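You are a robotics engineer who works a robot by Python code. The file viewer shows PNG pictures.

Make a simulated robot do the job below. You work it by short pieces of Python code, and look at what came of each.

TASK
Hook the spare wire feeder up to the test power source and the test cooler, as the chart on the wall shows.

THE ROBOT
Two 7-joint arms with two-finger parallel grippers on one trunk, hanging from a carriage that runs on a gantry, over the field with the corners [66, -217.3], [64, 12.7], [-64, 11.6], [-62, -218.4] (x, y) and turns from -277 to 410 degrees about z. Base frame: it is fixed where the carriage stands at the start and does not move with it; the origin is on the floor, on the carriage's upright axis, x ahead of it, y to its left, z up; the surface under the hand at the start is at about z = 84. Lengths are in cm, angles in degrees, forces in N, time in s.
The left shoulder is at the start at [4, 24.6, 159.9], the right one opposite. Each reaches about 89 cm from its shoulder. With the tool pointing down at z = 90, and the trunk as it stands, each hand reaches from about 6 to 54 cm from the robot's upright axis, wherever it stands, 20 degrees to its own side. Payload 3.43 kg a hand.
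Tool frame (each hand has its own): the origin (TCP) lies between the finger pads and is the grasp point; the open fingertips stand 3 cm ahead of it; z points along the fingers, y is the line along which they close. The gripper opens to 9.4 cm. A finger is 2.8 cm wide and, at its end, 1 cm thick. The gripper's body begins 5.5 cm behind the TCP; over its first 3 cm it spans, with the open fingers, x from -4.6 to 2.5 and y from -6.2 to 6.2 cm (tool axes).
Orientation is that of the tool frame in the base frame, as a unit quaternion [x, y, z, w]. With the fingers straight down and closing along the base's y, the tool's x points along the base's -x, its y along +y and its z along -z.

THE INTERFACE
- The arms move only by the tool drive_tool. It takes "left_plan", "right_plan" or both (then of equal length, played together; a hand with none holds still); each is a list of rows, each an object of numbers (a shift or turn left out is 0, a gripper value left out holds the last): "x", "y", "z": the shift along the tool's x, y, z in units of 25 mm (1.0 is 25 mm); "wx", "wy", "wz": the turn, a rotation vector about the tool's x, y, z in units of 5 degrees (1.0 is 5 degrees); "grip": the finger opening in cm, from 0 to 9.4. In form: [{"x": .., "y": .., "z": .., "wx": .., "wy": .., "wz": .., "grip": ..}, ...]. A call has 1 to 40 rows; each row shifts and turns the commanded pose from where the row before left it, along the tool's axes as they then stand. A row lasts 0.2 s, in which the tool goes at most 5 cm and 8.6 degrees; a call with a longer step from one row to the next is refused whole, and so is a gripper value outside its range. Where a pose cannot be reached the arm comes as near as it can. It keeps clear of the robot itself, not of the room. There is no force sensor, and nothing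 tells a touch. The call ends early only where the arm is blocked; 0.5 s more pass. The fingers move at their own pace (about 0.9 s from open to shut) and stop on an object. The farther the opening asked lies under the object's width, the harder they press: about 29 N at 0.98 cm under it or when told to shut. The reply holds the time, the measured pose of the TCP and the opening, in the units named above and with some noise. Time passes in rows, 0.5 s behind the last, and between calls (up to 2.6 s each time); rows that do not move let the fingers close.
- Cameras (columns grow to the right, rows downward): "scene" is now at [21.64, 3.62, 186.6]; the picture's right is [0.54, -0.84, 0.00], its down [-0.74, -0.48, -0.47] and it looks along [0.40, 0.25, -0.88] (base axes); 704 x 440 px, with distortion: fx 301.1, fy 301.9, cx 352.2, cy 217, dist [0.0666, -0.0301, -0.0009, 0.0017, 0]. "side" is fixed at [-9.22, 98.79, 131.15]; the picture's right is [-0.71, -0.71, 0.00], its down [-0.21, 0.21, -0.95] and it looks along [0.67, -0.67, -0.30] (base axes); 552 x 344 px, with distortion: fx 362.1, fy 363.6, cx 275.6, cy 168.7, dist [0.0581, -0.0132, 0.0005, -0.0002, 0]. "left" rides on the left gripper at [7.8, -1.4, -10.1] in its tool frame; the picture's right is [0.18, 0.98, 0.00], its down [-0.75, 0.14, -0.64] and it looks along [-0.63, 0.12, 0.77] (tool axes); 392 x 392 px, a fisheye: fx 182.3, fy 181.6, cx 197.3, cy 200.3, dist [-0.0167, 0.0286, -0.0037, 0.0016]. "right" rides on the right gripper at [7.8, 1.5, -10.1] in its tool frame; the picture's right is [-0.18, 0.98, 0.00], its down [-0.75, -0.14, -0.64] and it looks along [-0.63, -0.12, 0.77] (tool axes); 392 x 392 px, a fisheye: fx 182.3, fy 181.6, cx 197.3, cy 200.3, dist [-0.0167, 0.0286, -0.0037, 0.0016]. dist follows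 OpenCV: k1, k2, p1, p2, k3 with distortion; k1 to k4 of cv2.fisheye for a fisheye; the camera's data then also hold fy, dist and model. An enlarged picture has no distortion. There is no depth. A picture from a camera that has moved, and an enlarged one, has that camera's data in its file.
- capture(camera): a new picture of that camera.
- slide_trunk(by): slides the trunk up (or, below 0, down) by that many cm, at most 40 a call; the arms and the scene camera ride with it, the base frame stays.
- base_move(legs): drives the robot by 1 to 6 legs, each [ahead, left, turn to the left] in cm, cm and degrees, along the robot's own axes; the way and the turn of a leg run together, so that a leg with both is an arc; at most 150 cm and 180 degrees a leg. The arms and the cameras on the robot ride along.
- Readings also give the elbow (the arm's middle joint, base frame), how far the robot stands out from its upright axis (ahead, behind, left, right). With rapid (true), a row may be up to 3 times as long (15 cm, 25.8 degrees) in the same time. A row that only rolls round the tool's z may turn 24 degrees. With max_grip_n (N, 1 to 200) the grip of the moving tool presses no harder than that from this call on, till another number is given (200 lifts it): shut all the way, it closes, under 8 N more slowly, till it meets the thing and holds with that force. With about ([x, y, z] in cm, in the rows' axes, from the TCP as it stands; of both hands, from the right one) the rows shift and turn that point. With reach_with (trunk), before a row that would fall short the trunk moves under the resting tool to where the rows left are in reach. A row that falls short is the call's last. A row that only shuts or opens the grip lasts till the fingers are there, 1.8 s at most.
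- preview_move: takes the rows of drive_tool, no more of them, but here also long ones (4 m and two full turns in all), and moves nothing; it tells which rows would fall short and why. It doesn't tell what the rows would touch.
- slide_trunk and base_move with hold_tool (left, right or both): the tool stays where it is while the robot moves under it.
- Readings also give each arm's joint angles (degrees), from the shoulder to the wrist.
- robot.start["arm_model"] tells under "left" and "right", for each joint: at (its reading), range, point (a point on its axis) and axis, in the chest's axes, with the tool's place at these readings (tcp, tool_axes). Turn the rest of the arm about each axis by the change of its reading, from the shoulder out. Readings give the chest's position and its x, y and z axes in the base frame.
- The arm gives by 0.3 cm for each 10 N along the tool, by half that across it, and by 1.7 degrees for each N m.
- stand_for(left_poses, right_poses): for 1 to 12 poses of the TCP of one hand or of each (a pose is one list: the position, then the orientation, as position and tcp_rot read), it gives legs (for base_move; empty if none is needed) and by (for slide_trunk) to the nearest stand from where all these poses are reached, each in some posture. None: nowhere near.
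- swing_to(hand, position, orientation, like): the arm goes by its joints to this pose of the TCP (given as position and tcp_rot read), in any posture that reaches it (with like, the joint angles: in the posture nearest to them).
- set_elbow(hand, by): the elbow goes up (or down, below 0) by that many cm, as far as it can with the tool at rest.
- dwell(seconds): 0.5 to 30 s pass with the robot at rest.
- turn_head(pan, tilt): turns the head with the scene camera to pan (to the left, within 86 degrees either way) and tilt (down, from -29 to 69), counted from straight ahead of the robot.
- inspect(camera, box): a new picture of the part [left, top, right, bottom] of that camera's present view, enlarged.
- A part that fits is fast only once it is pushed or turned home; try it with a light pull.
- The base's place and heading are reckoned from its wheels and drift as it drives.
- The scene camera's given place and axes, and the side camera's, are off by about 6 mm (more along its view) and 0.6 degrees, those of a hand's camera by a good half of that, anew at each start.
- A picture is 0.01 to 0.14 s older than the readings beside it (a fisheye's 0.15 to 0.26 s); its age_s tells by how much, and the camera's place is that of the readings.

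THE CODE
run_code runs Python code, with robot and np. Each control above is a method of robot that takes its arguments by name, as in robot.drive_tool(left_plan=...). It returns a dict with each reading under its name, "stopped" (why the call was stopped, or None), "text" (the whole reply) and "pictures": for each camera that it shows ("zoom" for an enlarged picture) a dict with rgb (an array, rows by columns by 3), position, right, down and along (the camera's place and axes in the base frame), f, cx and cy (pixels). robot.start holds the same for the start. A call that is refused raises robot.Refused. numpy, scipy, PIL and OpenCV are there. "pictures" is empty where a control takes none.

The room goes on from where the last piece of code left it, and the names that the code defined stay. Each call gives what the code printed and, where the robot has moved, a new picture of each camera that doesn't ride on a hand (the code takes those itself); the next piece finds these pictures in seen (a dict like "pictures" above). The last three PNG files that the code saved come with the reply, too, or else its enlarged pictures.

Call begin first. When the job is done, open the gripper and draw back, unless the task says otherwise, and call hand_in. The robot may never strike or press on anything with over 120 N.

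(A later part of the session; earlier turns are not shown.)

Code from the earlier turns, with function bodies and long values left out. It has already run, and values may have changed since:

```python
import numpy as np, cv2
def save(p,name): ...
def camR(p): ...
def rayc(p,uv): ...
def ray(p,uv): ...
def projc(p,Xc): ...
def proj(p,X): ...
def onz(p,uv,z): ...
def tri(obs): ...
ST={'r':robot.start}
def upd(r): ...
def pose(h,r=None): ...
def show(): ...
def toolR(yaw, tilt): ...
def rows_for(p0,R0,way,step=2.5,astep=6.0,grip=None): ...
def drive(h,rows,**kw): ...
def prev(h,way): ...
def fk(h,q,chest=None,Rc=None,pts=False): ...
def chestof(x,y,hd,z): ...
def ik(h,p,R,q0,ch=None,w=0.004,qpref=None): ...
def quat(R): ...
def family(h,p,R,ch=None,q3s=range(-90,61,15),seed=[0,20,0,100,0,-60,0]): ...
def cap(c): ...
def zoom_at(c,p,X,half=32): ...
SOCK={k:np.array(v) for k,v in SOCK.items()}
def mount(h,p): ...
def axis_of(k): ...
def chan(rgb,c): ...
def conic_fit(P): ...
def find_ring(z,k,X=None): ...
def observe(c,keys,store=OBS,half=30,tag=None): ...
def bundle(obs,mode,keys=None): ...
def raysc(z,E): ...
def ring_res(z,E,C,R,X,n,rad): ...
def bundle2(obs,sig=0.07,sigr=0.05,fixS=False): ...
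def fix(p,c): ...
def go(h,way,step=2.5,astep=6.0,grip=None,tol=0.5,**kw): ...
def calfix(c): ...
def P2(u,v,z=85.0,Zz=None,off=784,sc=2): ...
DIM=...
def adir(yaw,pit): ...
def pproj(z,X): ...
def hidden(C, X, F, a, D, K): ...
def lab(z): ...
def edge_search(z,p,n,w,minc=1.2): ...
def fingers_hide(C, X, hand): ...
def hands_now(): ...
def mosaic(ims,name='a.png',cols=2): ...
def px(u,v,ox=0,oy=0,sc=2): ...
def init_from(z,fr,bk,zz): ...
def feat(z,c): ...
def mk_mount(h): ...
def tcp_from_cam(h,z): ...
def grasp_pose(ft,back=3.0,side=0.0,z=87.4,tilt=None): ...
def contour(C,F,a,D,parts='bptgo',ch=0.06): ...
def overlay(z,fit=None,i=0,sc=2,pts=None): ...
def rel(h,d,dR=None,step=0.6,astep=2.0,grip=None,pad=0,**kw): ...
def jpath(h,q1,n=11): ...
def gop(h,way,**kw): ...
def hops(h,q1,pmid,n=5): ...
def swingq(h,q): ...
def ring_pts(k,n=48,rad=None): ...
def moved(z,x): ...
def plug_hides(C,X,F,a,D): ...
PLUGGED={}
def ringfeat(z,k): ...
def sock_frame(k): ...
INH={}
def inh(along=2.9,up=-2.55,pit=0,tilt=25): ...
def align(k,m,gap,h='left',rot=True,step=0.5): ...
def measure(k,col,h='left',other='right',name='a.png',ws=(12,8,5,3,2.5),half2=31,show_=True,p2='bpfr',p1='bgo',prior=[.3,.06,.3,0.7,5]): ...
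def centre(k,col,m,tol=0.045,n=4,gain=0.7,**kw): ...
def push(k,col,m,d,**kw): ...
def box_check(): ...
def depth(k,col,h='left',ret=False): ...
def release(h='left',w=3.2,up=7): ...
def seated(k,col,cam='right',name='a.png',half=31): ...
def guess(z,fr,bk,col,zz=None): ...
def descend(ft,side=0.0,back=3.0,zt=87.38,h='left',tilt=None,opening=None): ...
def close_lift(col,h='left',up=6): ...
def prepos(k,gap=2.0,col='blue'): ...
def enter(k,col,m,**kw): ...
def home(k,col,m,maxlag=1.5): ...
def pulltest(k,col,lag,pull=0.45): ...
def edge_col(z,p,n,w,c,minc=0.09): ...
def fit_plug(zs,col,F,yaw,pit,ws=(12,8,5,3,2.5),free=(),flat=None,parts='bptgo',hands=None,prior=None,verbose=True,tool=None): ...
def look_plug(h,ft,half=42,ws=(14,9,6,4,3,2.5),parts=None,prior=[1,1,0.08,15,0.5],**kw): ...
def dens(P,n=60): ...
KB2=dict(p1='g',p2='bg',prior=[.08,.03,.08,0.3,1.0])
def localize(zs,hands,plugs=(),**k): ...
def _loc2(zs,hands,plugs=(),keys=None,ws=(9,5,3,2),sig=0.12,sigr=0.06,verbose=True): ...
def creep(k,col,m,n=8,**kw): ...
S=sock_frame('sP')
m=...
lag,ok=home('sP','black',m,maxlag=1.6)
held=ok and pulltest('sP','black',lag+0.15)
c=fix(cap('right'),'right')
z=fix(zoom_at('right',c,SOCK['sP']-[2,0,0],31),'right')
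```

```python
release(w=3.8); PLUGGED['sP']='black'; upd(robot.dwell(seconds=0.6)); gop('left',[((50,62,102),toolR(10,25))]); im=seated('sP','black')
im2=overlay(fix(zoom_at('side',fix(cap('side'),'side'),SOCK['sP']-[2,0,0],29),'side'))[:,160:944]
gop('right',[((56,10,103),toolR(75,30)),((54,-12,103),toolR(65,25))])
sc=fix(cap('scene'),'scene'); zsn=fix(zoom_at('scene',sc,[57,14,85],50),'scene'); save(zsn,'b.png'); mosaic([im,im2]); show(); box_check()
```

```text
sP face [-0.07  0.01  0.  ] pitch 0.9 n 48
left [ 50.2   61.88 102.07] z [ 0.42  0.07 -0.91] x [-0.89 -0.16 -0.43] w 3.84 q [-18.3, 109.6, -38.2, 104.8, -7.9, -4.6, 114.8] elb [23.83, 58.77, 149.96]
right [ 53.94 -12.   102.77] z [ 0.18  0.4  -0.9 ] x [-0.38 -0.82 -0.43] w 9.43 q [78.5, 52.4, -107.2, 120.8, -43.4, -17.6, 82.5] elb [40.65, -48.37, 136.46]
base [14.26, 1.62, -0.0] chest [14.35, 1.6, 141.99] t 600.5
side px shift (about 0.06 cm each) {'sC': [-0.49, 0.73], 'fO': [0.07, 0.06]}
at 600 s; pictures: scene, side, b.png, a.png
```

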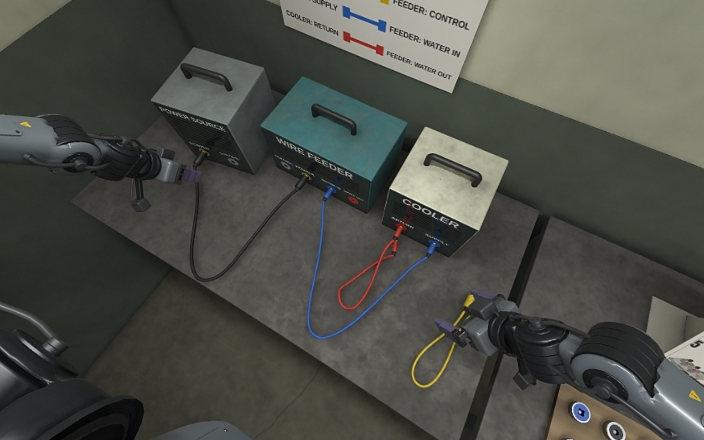

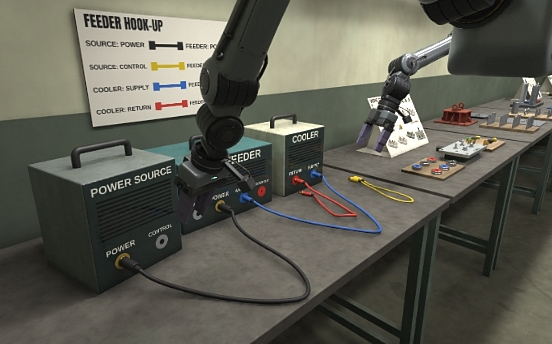

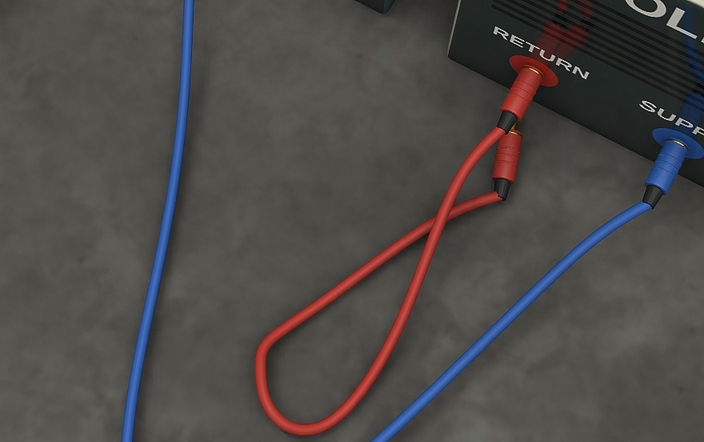

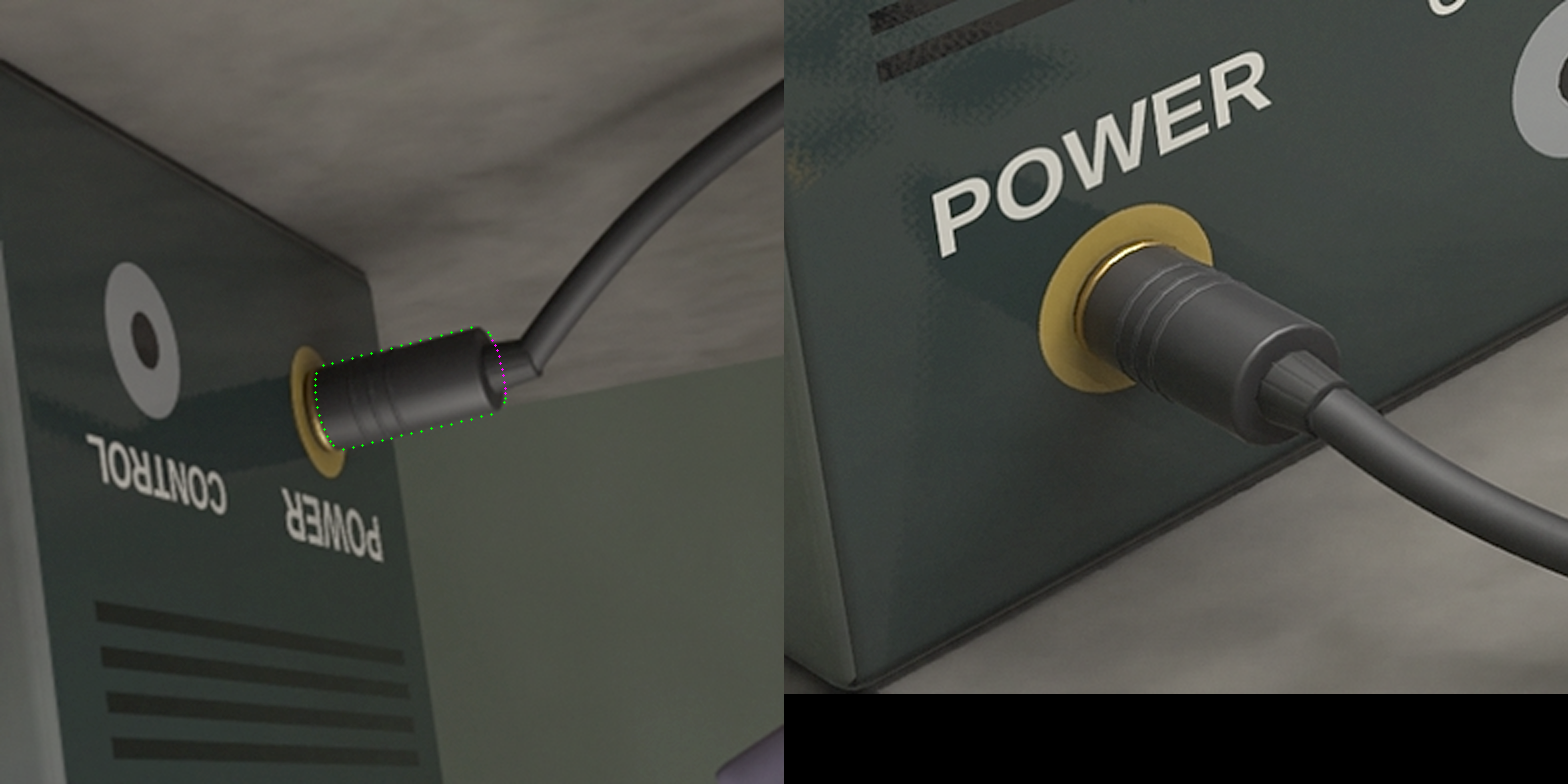

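```python
for uv in [(300,320),(340,289),(370,267),(400,246),(498,196)]: print(onz(zsn,uv,84.5))
W=[((54,2,102),toolR(110,10)),((51,12,97),toolR(158,0))]; print(prev('right',W+[((53,12,87.3),toolR(158,0)),((53,15,87.3),toolR(205,0))]))
gop('right',W,grip=2.4,step=1.5); upd(robot.dwell(seconds=0.6)); show()
c=fix(cap('right'),'right'); zr=fix(zoom_at('right',c,[55,11,84.6],55),'right'); mosaic([overlay(zr,pts=np.array([onz(zsn,uv,84.5) for uv in [(300,320),(340,289),(370,267),(400,246),(498,196)]]))],cols=1)
```

```text
[49.96 13.7  84.5 ]
[52.91 12.5  84.5 ]
[55.1  11.55 84.5 ]
[57.26 10.55 84.5 ]
[63.38  6.63 84.5 ]
every row is in reach
left [ 50.2   61.85 102.04] z [ 0.42  0.07 -0.91] x [-0.89 -0.16 -0.43] w 3.84 q [-18.4, 109.3, -38.0, 104.6, -8.0, -4.6, 114.6] elb [23.57, 58.57, 150.18]
right [51.04 11.98 96.8 ] z [ 0.   -0.01 -1.  ] x [ 0.93 -0.38  0.01] w 2.42 q [83.2, -12.8, -118.2, 79.8, -63.3, -2.0, 25.9] elb [50.37, -12.82, 136.86]
base [14.27, 1.62, -0.0] chest [14.3, 1.63, 142.13] t 605.3
at 605 s; pictures: scene, side, a.png
```

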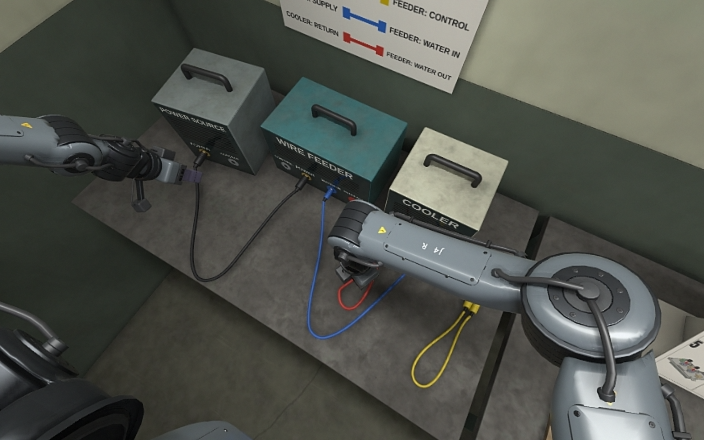

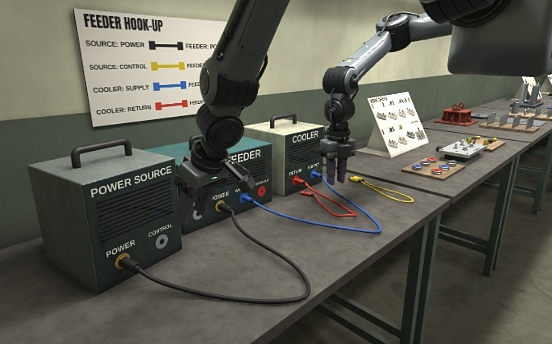

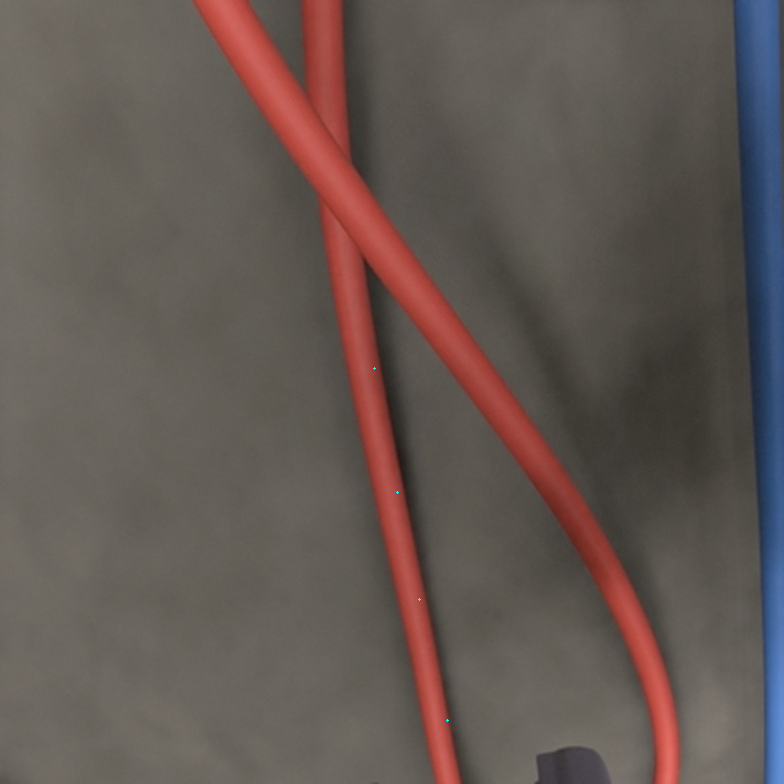

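```python
Rg=toolR(157,0); gop('right',[((53,12.6,91),Rg),((53,12.6,87.15),Rg)],step=0.8)
upd(robot.drive_tool(right_plan=[dict(grip=1.7),dict(grip=1.1),dict(grip=0.7),dict(grip=0.0)],max_grip_n=12)); upd(robot.dwell(seconds=0.5)); print(ST['r']['right_width'])
gop('right',[((53,12.6,87.35),Rg),((50,14,87.35),toolR(162,0)),((48.5,16,87.35),toolR(200,0))],step=0.3,astep=2); upd(robot.dwell(seconds=0.5))
mosaic([overlay(cap('right')),overlay(fix(zoom_at('side',fix(cap('side'),'side'),[58,17,86],35),'side'))[:,160:944]])
```

```text
0.66
at 618 s; pictures: scene, side, a.png
```

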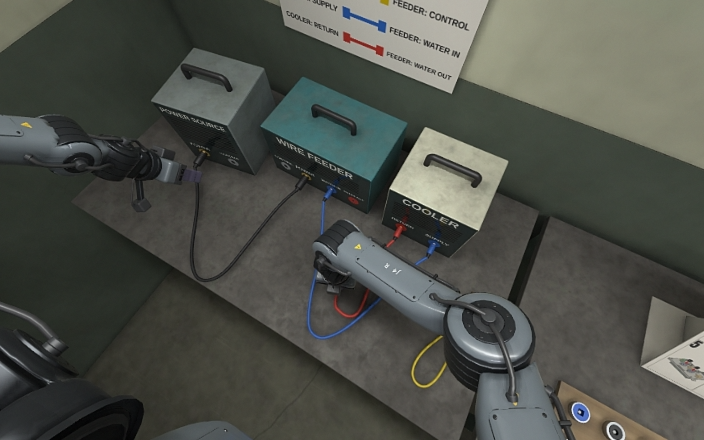

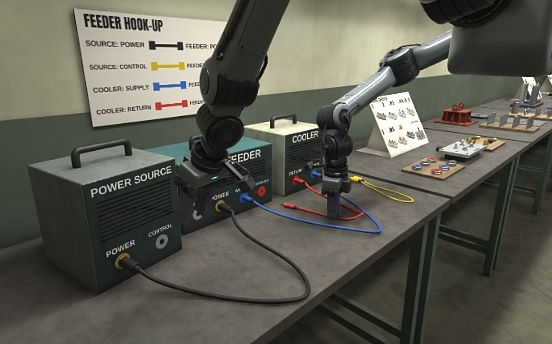

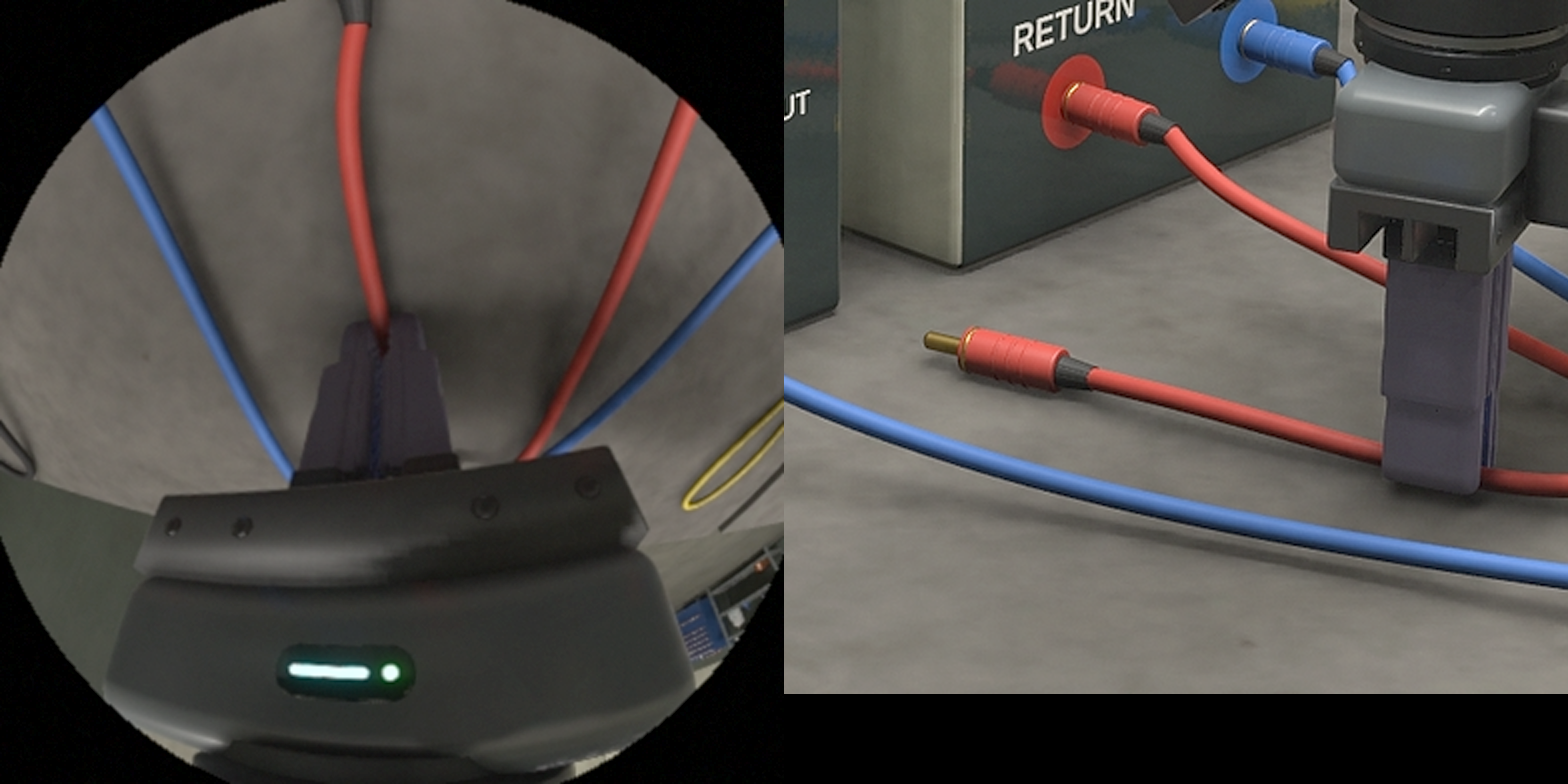

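```python
rel('right',[0,0,-0.2]); upd(robot.drive_tool(right_plan=[dict(grip=g) for g in (1.0,1.0,1.0,1.3,1.3,1.3,1.7,1.7,2.1,2.1,2.5,2.5,2.5)],max_grip_n=200)); upd(robot.dwell(seconds=0.6))
p,R=pose('right'); gop('right',[(p+[0,0,4],R)],step=0.5); gop('right',[(p+[0,0,12],R),((53,2,102),toolR(130,5)),((56,-10,103),toolR(75,25))],step=1.5)
sc=fix(cap('scene'),'scene'); zsn=fix(zoom_at('scene',sc,[57,17,85],50),'scene'); save(zsn,'b.png'); show()
```

```text
left [ 50.21  61.88 102.03] z [ 0.42  0.07 -0.91] x [-0.89 -0.16 -0.43] w 3.84 q [-18.7, 108.9, -37.7, 104.4, -8.1, -4.7, 114.4] elb [23.77, 58.85, 150.43]
right [ 56.09  -9.92 102.87] z [ 0.1   0.41 -0.91] x [-0.24 -0.88 -0.42] w 2.48 q [70.8, 47.6, -95.1, 113.1, -52.1, -12.6, 71.8] elb [41.76, -46.09, 133.54]
base [14.26, 1.62, -0.0] chest [14.35, 1.6, 142.32] t 631.0
at 631 s; pictures: scene, side, b.png
```

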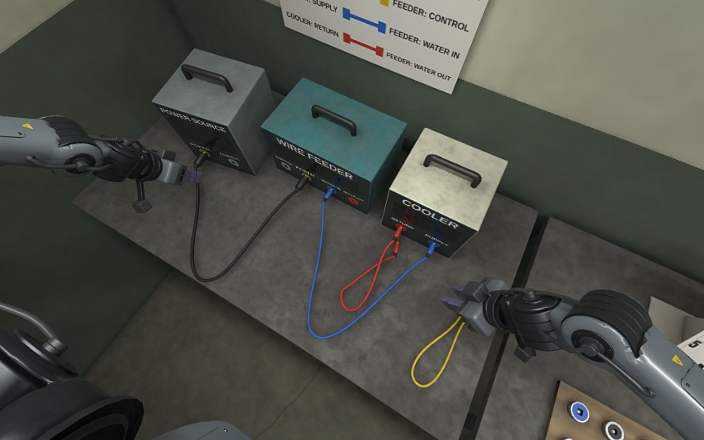

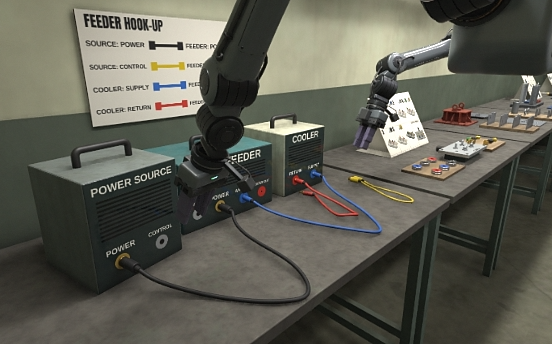

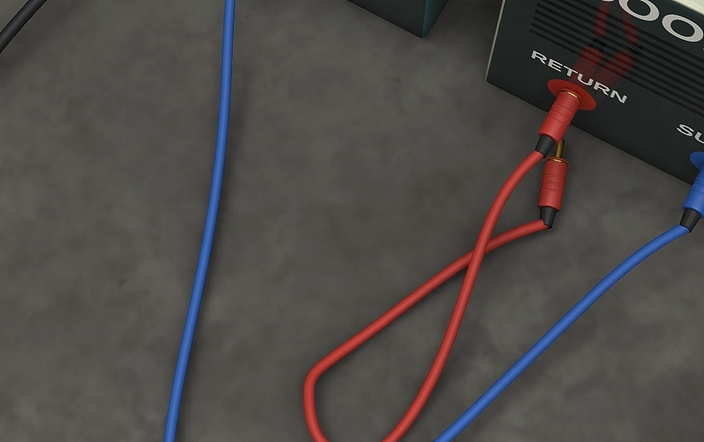

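```python
import inspect as _i
print(DIM, INH, SOCK)
p=cap('scene'); 
from PIL import Image
Image.fromarray(p['rgb']).resize((1408,880),Image.LANCZOS).save('scene_now.png')
```

```text
{'blue': {'r': 0.75, 'L': 3.4, 'rp': 0.275, 'Lp': 1.4, 'sg': 0.33060430891952447, 'rb': 0.55}, 'red': {'r': 0.75, 'L': 3.4, 'rp': 0.275, 'Lp': 1.4, 'sg': 0.33060430891952447, 'rb': 0.55}, 'black': {'r': 1.1, 'L': 4.6, 'rp': 0.42, 'Lp': 1.62, 'sg': 0.33, 'rb': 0.65}, 'yellow': {'r': 0.9, 'L': 3.6, 'rp': 0.55, 'Lp': 1.2, 'sg': 0.22, 'rb': 0.55}} {'F': array([-2.1 , -0.14,  3.53]), 'a': array([-0.87,  0.  ,  0.49])} {'sP': array([61.9 , 72.7 , 88.95]), 'sC': array([63.62, 62.81, 89.01]), 'fC': array([70.71, 48.16, 89.  ]), 'fP': array([70.77, 40.66, 89.  ]), 'fI': array([70.83, 31.67, 89.  ]), 'fO': array([70.89, 24.16, 88.99]), 'cR': array([70.47,  8.3 , 88.97]), 'cS': array([70.62, -1.72, 88.98])}
at 631 s; pictures: scene_now.png
```

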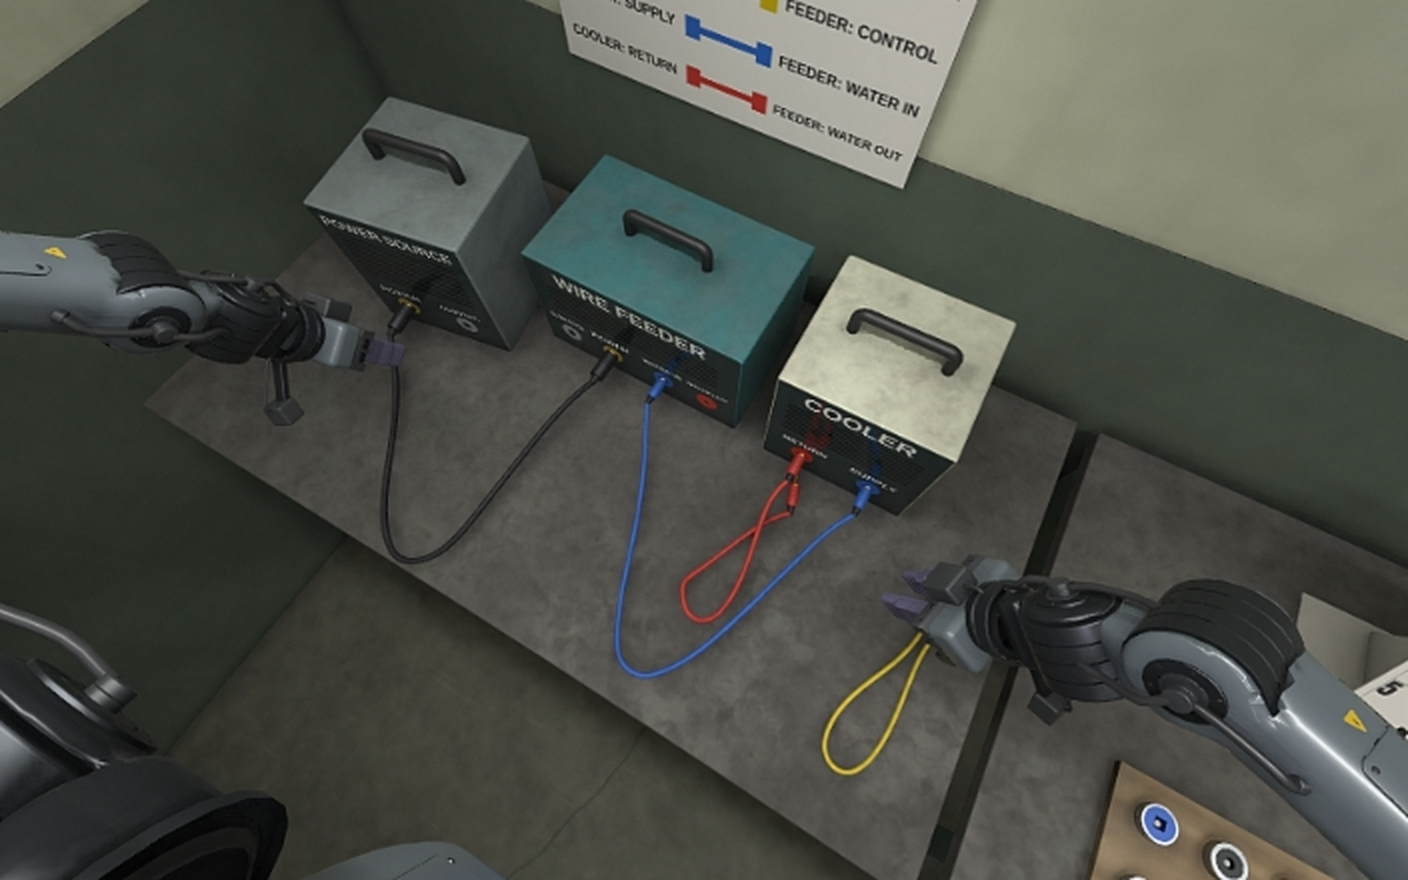

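```python
c=fix(cap('scene'),'scene'); z=fix(zoom_at('scene',c,np.array([57,12,85]),75),'scene'); save(z,'a.png'); zs=z
print(z['rgb'].shape)
c=fix(cap('right'),'right'); z=fix(zoom_at('right',c,np.array([62,9,85]),70),'right'); save(z,'b.png'); zr=z; print(z['rgb'].shape)
```

```text
(zs, col, F, yaw, pit, ws=(12, 8, 5, 3, 2.5), free=(), flat=None, parts='bptgo', hands=None, prior=None, verbose=True, tool=None)
(442, 704, 3)
(392, 392, 3)
at 631 s; pictures: a.png, b.png
```

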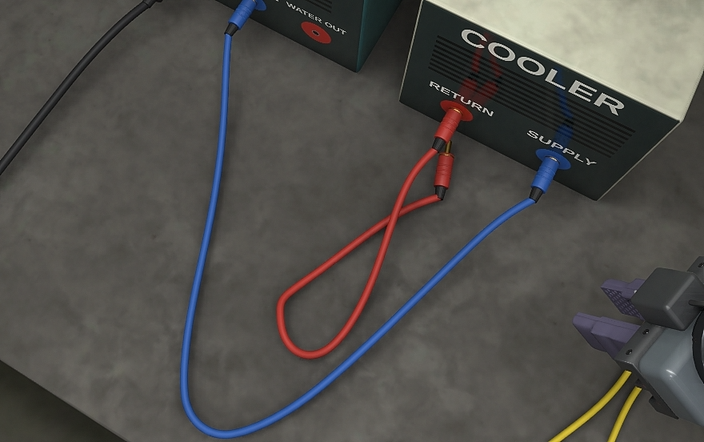

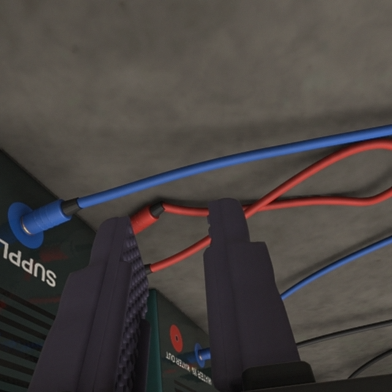

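```python
pts=[(449,141),(447,155),(442,187),(440,198),(410,208),(370,232),(330,262),(295,287),(281,305),(280,322),(286,342),(308,356),(330,348),(352,320),(370,285),(383,252)]
P=np.array([onz(zs,u,84.48) for u in pts]); 
for i,(u,p_) in enumerate(zip(pts,P)):
    d=P[max(i-1,0)]-P[min(i+1,len(P)-1)]; print(u,np.round(p_,1),round(np.degrees(np.arctan2(d[1],d[0]))))
print('blue')
for u in [(226,60),(222,130),(205,230),(188,330),(186,400),(222,435),(290,402),(360,350),(420,295),(480,235)]: print(u,np.round(onz(zs,u,84.48),1))
print(ST['r']['text'] if 'text' in ST['r'] else '')
```

```text
(449, 141) [69.1  7.7 84.5] 19
(447, 155) [67.7  7.2 84.5] 19
(442, 187) [64.5  6.2 84.5] 18
(440, 198) [63.4  5.8 84.5] -27
(410, 208) [61.1  7.9 84.5] -34
(370, 232) [57.  10.1 84.5] -26
(330, 262) [52.6 12.  84.5] -24
(295, 287) [48.9 13.7 84.5] -19
(281, 305) [46.9 14.  84.5] 7
(280, 322) [45.5 13.3 84.5] 39
(286, 342) [44.2 11.9 84.5] 71
(308, 356) [44.2  9.5 84.5] 113
(330, 348) [45.8  8.1 84.5] 158
(352, 320) [49.   7.6 84.5] 176
(370, 285) [52.6  7.7 84.5] -176
(383, 252) [56.   8.1 84.5] -173
blue
(226, 60) [65.5 31.8 84.5]
(222, 130) [58.7 28.  84.5]
(205, 230) [49.3 23.9 84.5]
(188, 330) [40.6 20.2 84.5]
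(186, 400) [35.5 17.  84.5]
(222, 435) [34.6 12.7 84.5]
(290, 402) [40.   8.9 84.5]
(360, 350) [47.   5.7 84.5]
(420, 295) [54.1  3.2 84.5]
(480, 235) [62.1  0.9 84.5]
time: 631.0
left_position: [50.21, 61.88, 102.03]
left_tcp_rot: [-0.086, 0.972, 0.019, 0.217]
left_width: 3.84
left_joint angles: [-18.7, 108.9, -37.7, 104.4, -8.1, -4.7, 114.4]
left_elbow: [23.77, 58.85, 150.43]
right_position: [56.09, -9.92, 102.87]
right_tcp_rot: [-0.595, 0.775, 0.133, 0.168]
right_width: 2.48
right_joint angles: [70.8, 47.6, -95.1, 113.1, -52.1, -12.6, 71.8]
right_elbow: [41.76, -46.09, 133.54]
right joints allow a turn about the tool's z of: [100.0, -260.0]
trunk travel left (down, up): [-57.3, 20.8]
robot x, y, heading: [14.26, 1.62, -0.0]
stands out: [46.5, 9.4, 65.2, 54.4]
chest position: [14.35, 1.6, 142.32]
chest axes: [[1.0, -0.0015, 0.0001], [0.0015, 1.0, 0.0001], [-0.0001, -0.0001, 1.0]]
head pan, tilt: [30.0, 66.0]
at 631 s; pictures: none, as the robot has not moved
```

```python
def hand_cloud(h,p,R,w=2.0):
    P=[]
    for x in np.linspace(-1.4,1.4,3):
        for y in (-w/2-1.2,-w/2,w/2,w/2+1.2):
            for z in np.linspace(-5.5,3,9): P.append((x,y,z))
    for x in np.linspace(-4.6,2.5,8):
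        for y in np.linspace(-6.2,6.2,13):
            for z in (-5.5,-7,-8.5,-10,-11.5): P.append((x,y,z))
    for a in np.radians(np.arange(0,360,20)):
        for z in np.linspace(-12,-32,11): P.append((5.2*np.cos(a),5.2*np.sin(a),z))
    cy=-1.4 if h=='left' else 1.5; c=np.array([7.8,cy,-10.1])+1.0*np.array([0.63,0,-0.77])
    for a in np.radians(np.arange(0,360,30)):
        for b in np.radians((-75,-45,-15,15,45,75)): P.append(c+2.9*np.array([np.cos(a)*np.cos(b),np.sin(a)*np.cos(b),np.sin(b)]))
    return np.array(P)@R.T+p
from scipy.spatial import cKDTree
def clear(pl,Rl,pr,Rr):
    A=hand_cloud('left',np.array(pl,float),Rl); B=hand_cloud('right',np.array(pr,float),Rr); d,i=cKDTree(A).query(B); j=d.argmin(); return round(d[j],1),np.round(B[j],1)
for yl in (-10,0,10,20):
    print(yl,clear((63,21,87.4),toolR(yl,25),(45,14,87.2),toolR(50,15)), clear((63,21,87.4),toolR(yl,25),(45,14,87.2),toolR(50,20)))
way=[(np.array([50,4,101.]),toolR(45,18)),(np.array([45.7,13.5,93.]),toolR(24,15))]
print(prev('right',way+[(np.array([45.7,13.5,87.2]),toolR(24,15)),(np.array([45,14,87.3]),toolR(55,15))]))
```

```text
-10 (np.float64(3.7), array([46.1, 17. , 93.7])) (np.float64(4.3), array([45.8, 16.5, 93.9]))
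0 (np.float64(2.1), array([47.7, 15.6, 93.7])) (np.float64(2.7), array([47.4, 15.2, 93.9]))
10 (np.float64(0.9), array([48.5, 15. , 93.7])) (np.float64(1.5), array([48.9, 13.9, 93.9]))
20 (np.float64(0.5), array([50.1, 13.7, 93.7])) (np.float64(0.7), array([49.7, 13.2, 93.9]))
every row is in reach
at 631 s; pictures: scene, side
```

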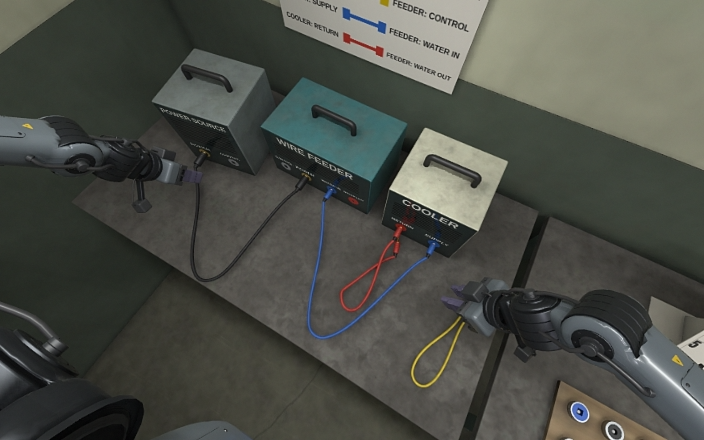

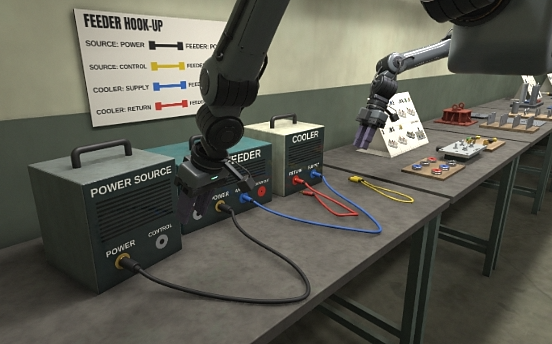

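```python
sd=fix(cap('side'),'side'); zsd=fix(zoom_at('side',sd,np.array([52,11,85]),30),'side')
gop('right',[(np.array([50,4,101.]),toolR(45,18)),(np.array([45.7,13.5,92.]),toolR(24,15))],grip=3.0)
upd(robot.dwell(seconds=0.5))
c=fix(cap('right'),'right'); z=fix(zoom_at('right',c,np.array([47,13.5,84.5]),60),'right'); zr=z
mosaic([overlay(z,pts=P[4:14]),np.array(Image.fromarray(zsd['rgb']).resize((784,489)))])
print(pose('right')[0],ST['r']['right_joint angles'])
```

```text
[45.72 13.52 91.94] [55.7, -4.3, -100.2, 85.8, -71.1, -47.0, 150.3]
at 634 s; pictures: scene, side, a.png
```

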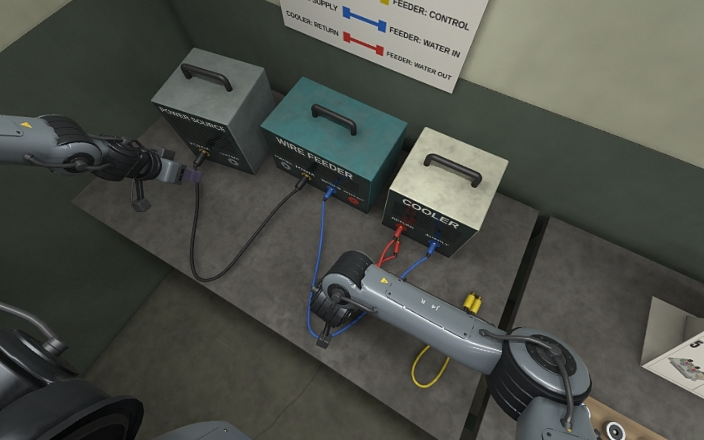

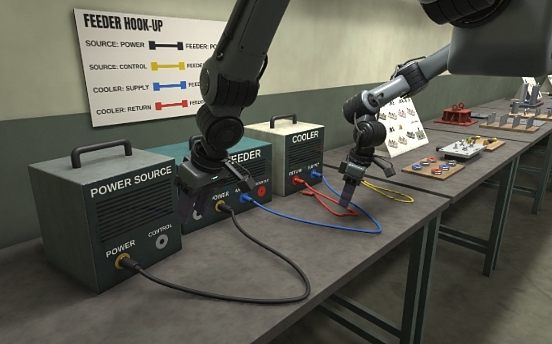

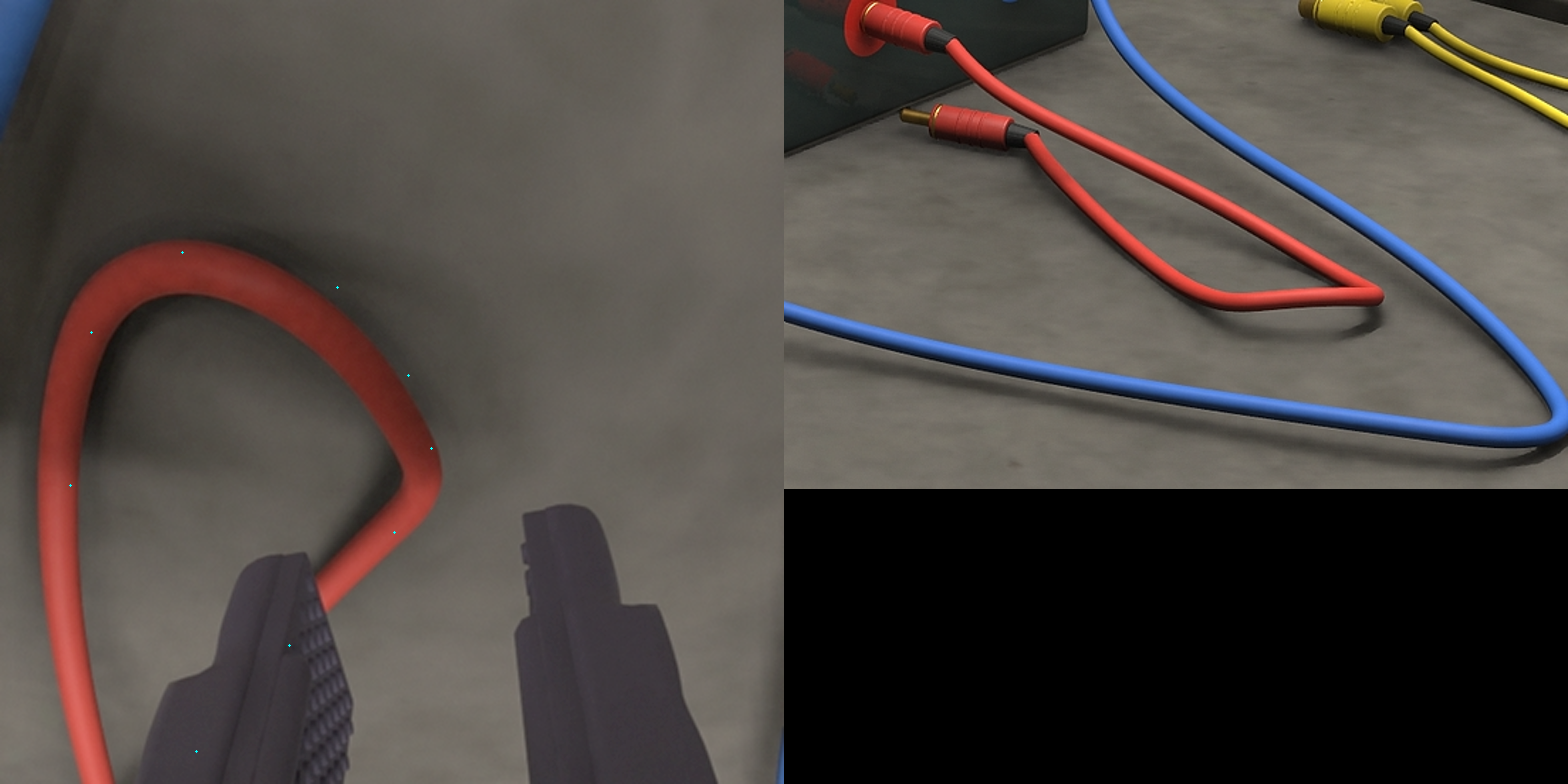

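```python
R0=toolR(22,15)
gop('right',[(np.array([45.9,13.55,89.]),R0),(np.array([45.9,13.55,87.28]),R0)],step=0.8)
upd(robot.drive_tool(right_plan=[dict(grip=2.0),dict(grip=1.4),dict(grip=0.0)],max_grip_n=14)); upd(robot.dwell(seconds=0.6)); print(ST['r']['right_width'],pose('right')[0])
gop('right',[(np.array([45.3,14.6,87.4]),toolR(45,15))],step=0.3,astep=2.0); upd(robot.dwell(seconds=0.8))
sd=fix(cap('side'),'side'); zsd=fix(zoom_at('side',sd,np.array([55,15,85]),40),'side')
c=fix(cap('scene'),'scene'); zs=fix(zoom_at('scene',c,np.array([57,14,85]),75),'scene')
mosaic([zs['rgb'],np.array(Image.fromarray(zsd['rgb']).resize((784,489)))])
```

```text
0.95 [45.91 13.52 87.22]
at 642 s; pictures: scene, side, a.png
```

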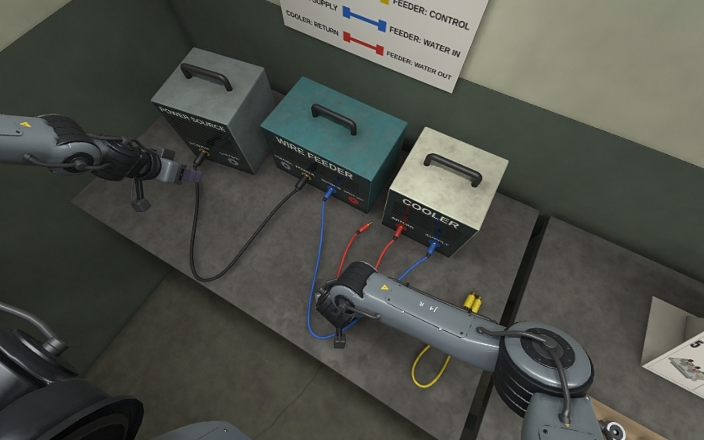

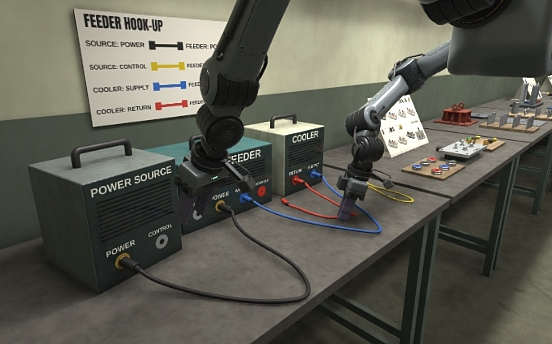

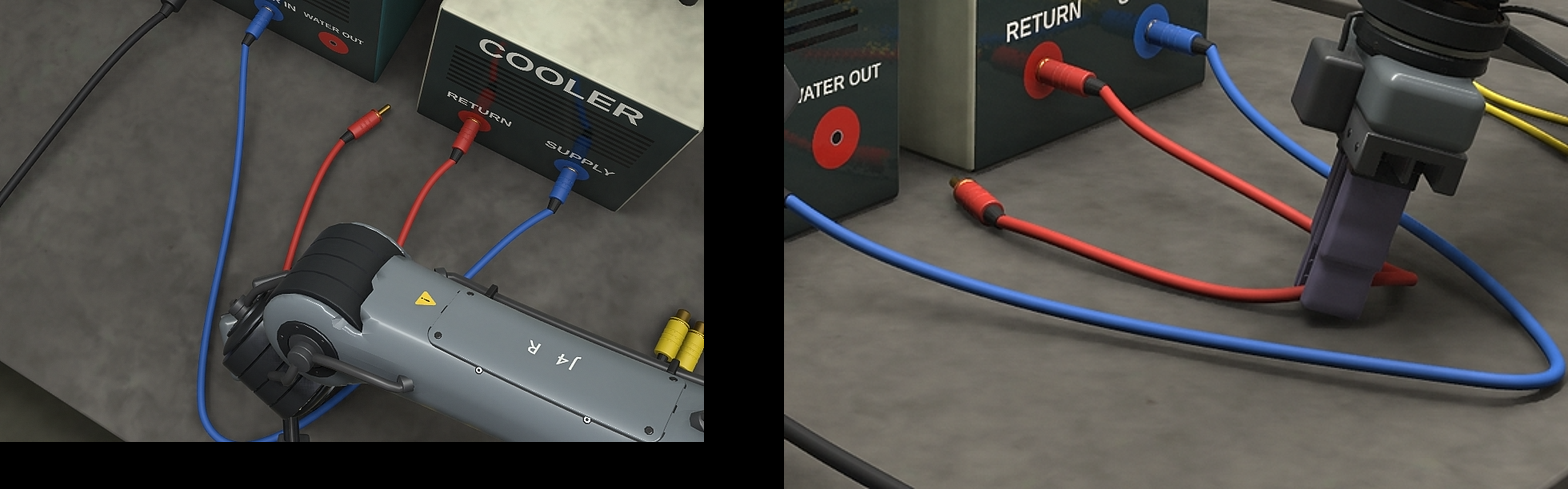

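```python
g=guess(zs,(377,114),(352,133),'red')
c=fix(cap('scene'),'scene'); z=fix(zoom_at('scene',c,g['F']-g['a']*1.5,24),'scene')
sd=fix(cap('side'),'side'); z2=fix(zoom_at('side',sd,g['F']-g['a']*1.5,22),'side')
ft=fit_plug([z],'red',g['F'],g['yaw'],0,ws=(8,5,4,3),prior=[1,1,0.08,15,0.5],parts='bgo')
mosaic([overlay(z,ft,sc=1),overlay(z2,ft,sc=1)])
gp,gR=grasp_pose(ft,3.0); print(gp,ft['yaw'],clear(gp,gR,*pose('right')))
for u in [(222,130),(205,230),(236,130),(228,220)]: print(onz(zs,u,84.6))
```

```text
guess [68.01 17.35 84.75] -20.9 3.28
red F [67.97 17.28 84.78] yaw -21.8 pit 0.3 {} n [56] inl 44 med 0.37
[65.19 18.39 87.4 ] -21.78646675367252 (np.float64(4.7), array([47.4, 16.8, 94.2]))
[58.72 29.99 84.6 ]
[49.27 25.82 84.6 ]
[59.42 28.78 84.6 ]
[51.2  24.44 84.6 ]
at 642 s; pictures: a.png
```

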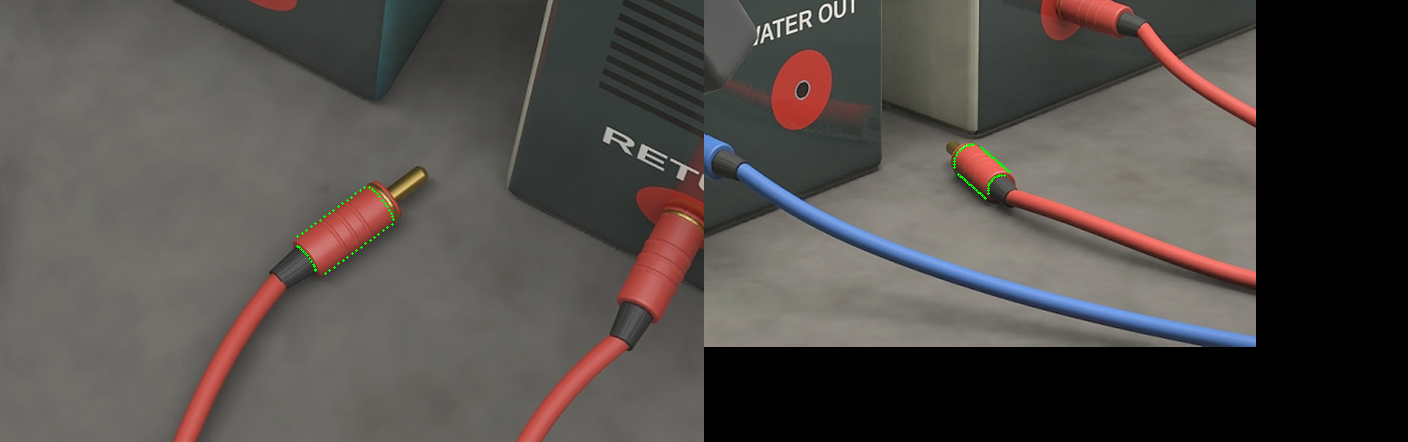

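```python
rel('right',[-1.5,0,0],step=0.25); upd(robot.dwell(seconds=0.8))
c=fix(cap('scene'),'scene'); F0=ft['F']+[-1.5,0,0]; z=fix(zoom_at('scene',c,F0-ft['a']*1.5,24),'scene')
ft=fit_plug([z],'red',F0,ft['yaw'],0,ws=(22,14,8,5,4,3),prior=[1,1,0.08,15,0.5],parts='bgo'); o1=overlay(z,ft,sc=1)
gp,gR=grasp_pose(ft,3.0); print(gp,ft['yaw'],clear(gp,gR,*pose('right')))
way=[(np.array([57,40,101.]),toolR(-10,25)),(np.array([62,24,98.]),gR),(gp+[0,0,6],gR)]
print(prev('left',way+[(gp,gR)]))
mosaic([o1])
```

```text
red F [66.35 18.01 84.81] yaw -24.3 pit 0.3 {} n [56] inl 44 med 0.37
[63.62 19.25 87.4 ] -24.28207874603685 (np.float64(5.7), array([45.3, 17.5, 94.1]))
every row is in reach
at 644 s; pictures: scene, side, a.png
```

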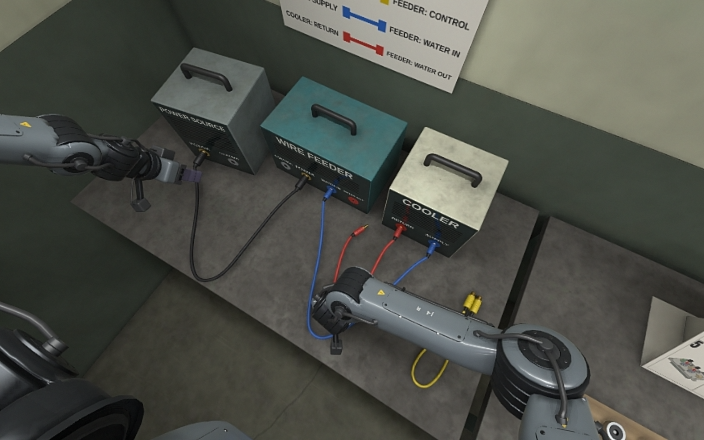

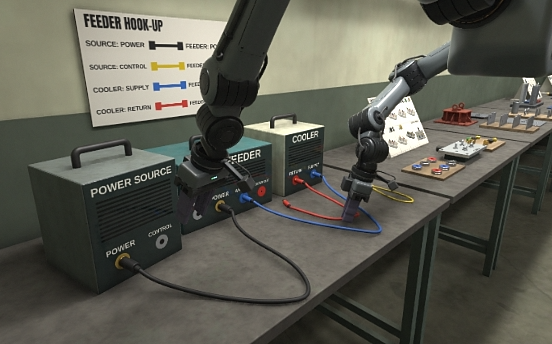

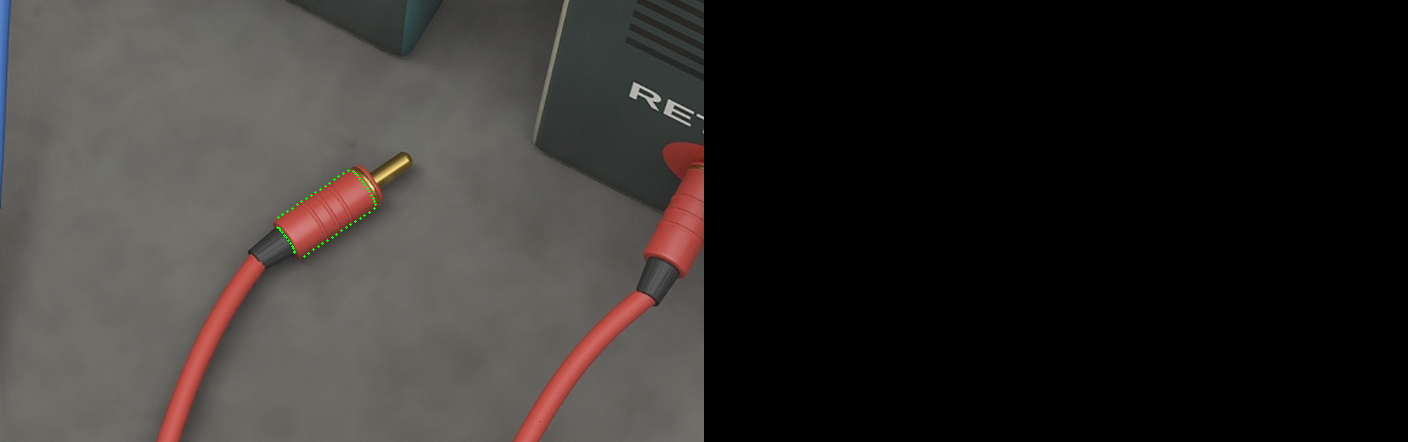

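```python
gop('left',way,grip=4.2,step=2.0); upd(robot.dwell(seconds=0.8))
f2,z,t,R=look_plug('left',ft,ws=(9,6,4,3,2.5),prior=[0.5,0.5,0.08,6,0.5])
mosaic([overlay(z,f2)]); print(pose('left')[0],pose('right')[0],ST['r']['left_joint angles'],ST['r']['chest position'])
```

```text
red F [66.39 18.14 84.88] yaw -24.2 pit 1.1 {} n [71] inl 66 med 0.21
[63.45 19.23 93.22] [43.97 14.59 87.61] [20.5, 35.2, -38.7, 97.1, -53.4, -49.5, 72.9] [14.23, 1.45, 142.15]
at 651 s; pictures: scene, side, a.png
```

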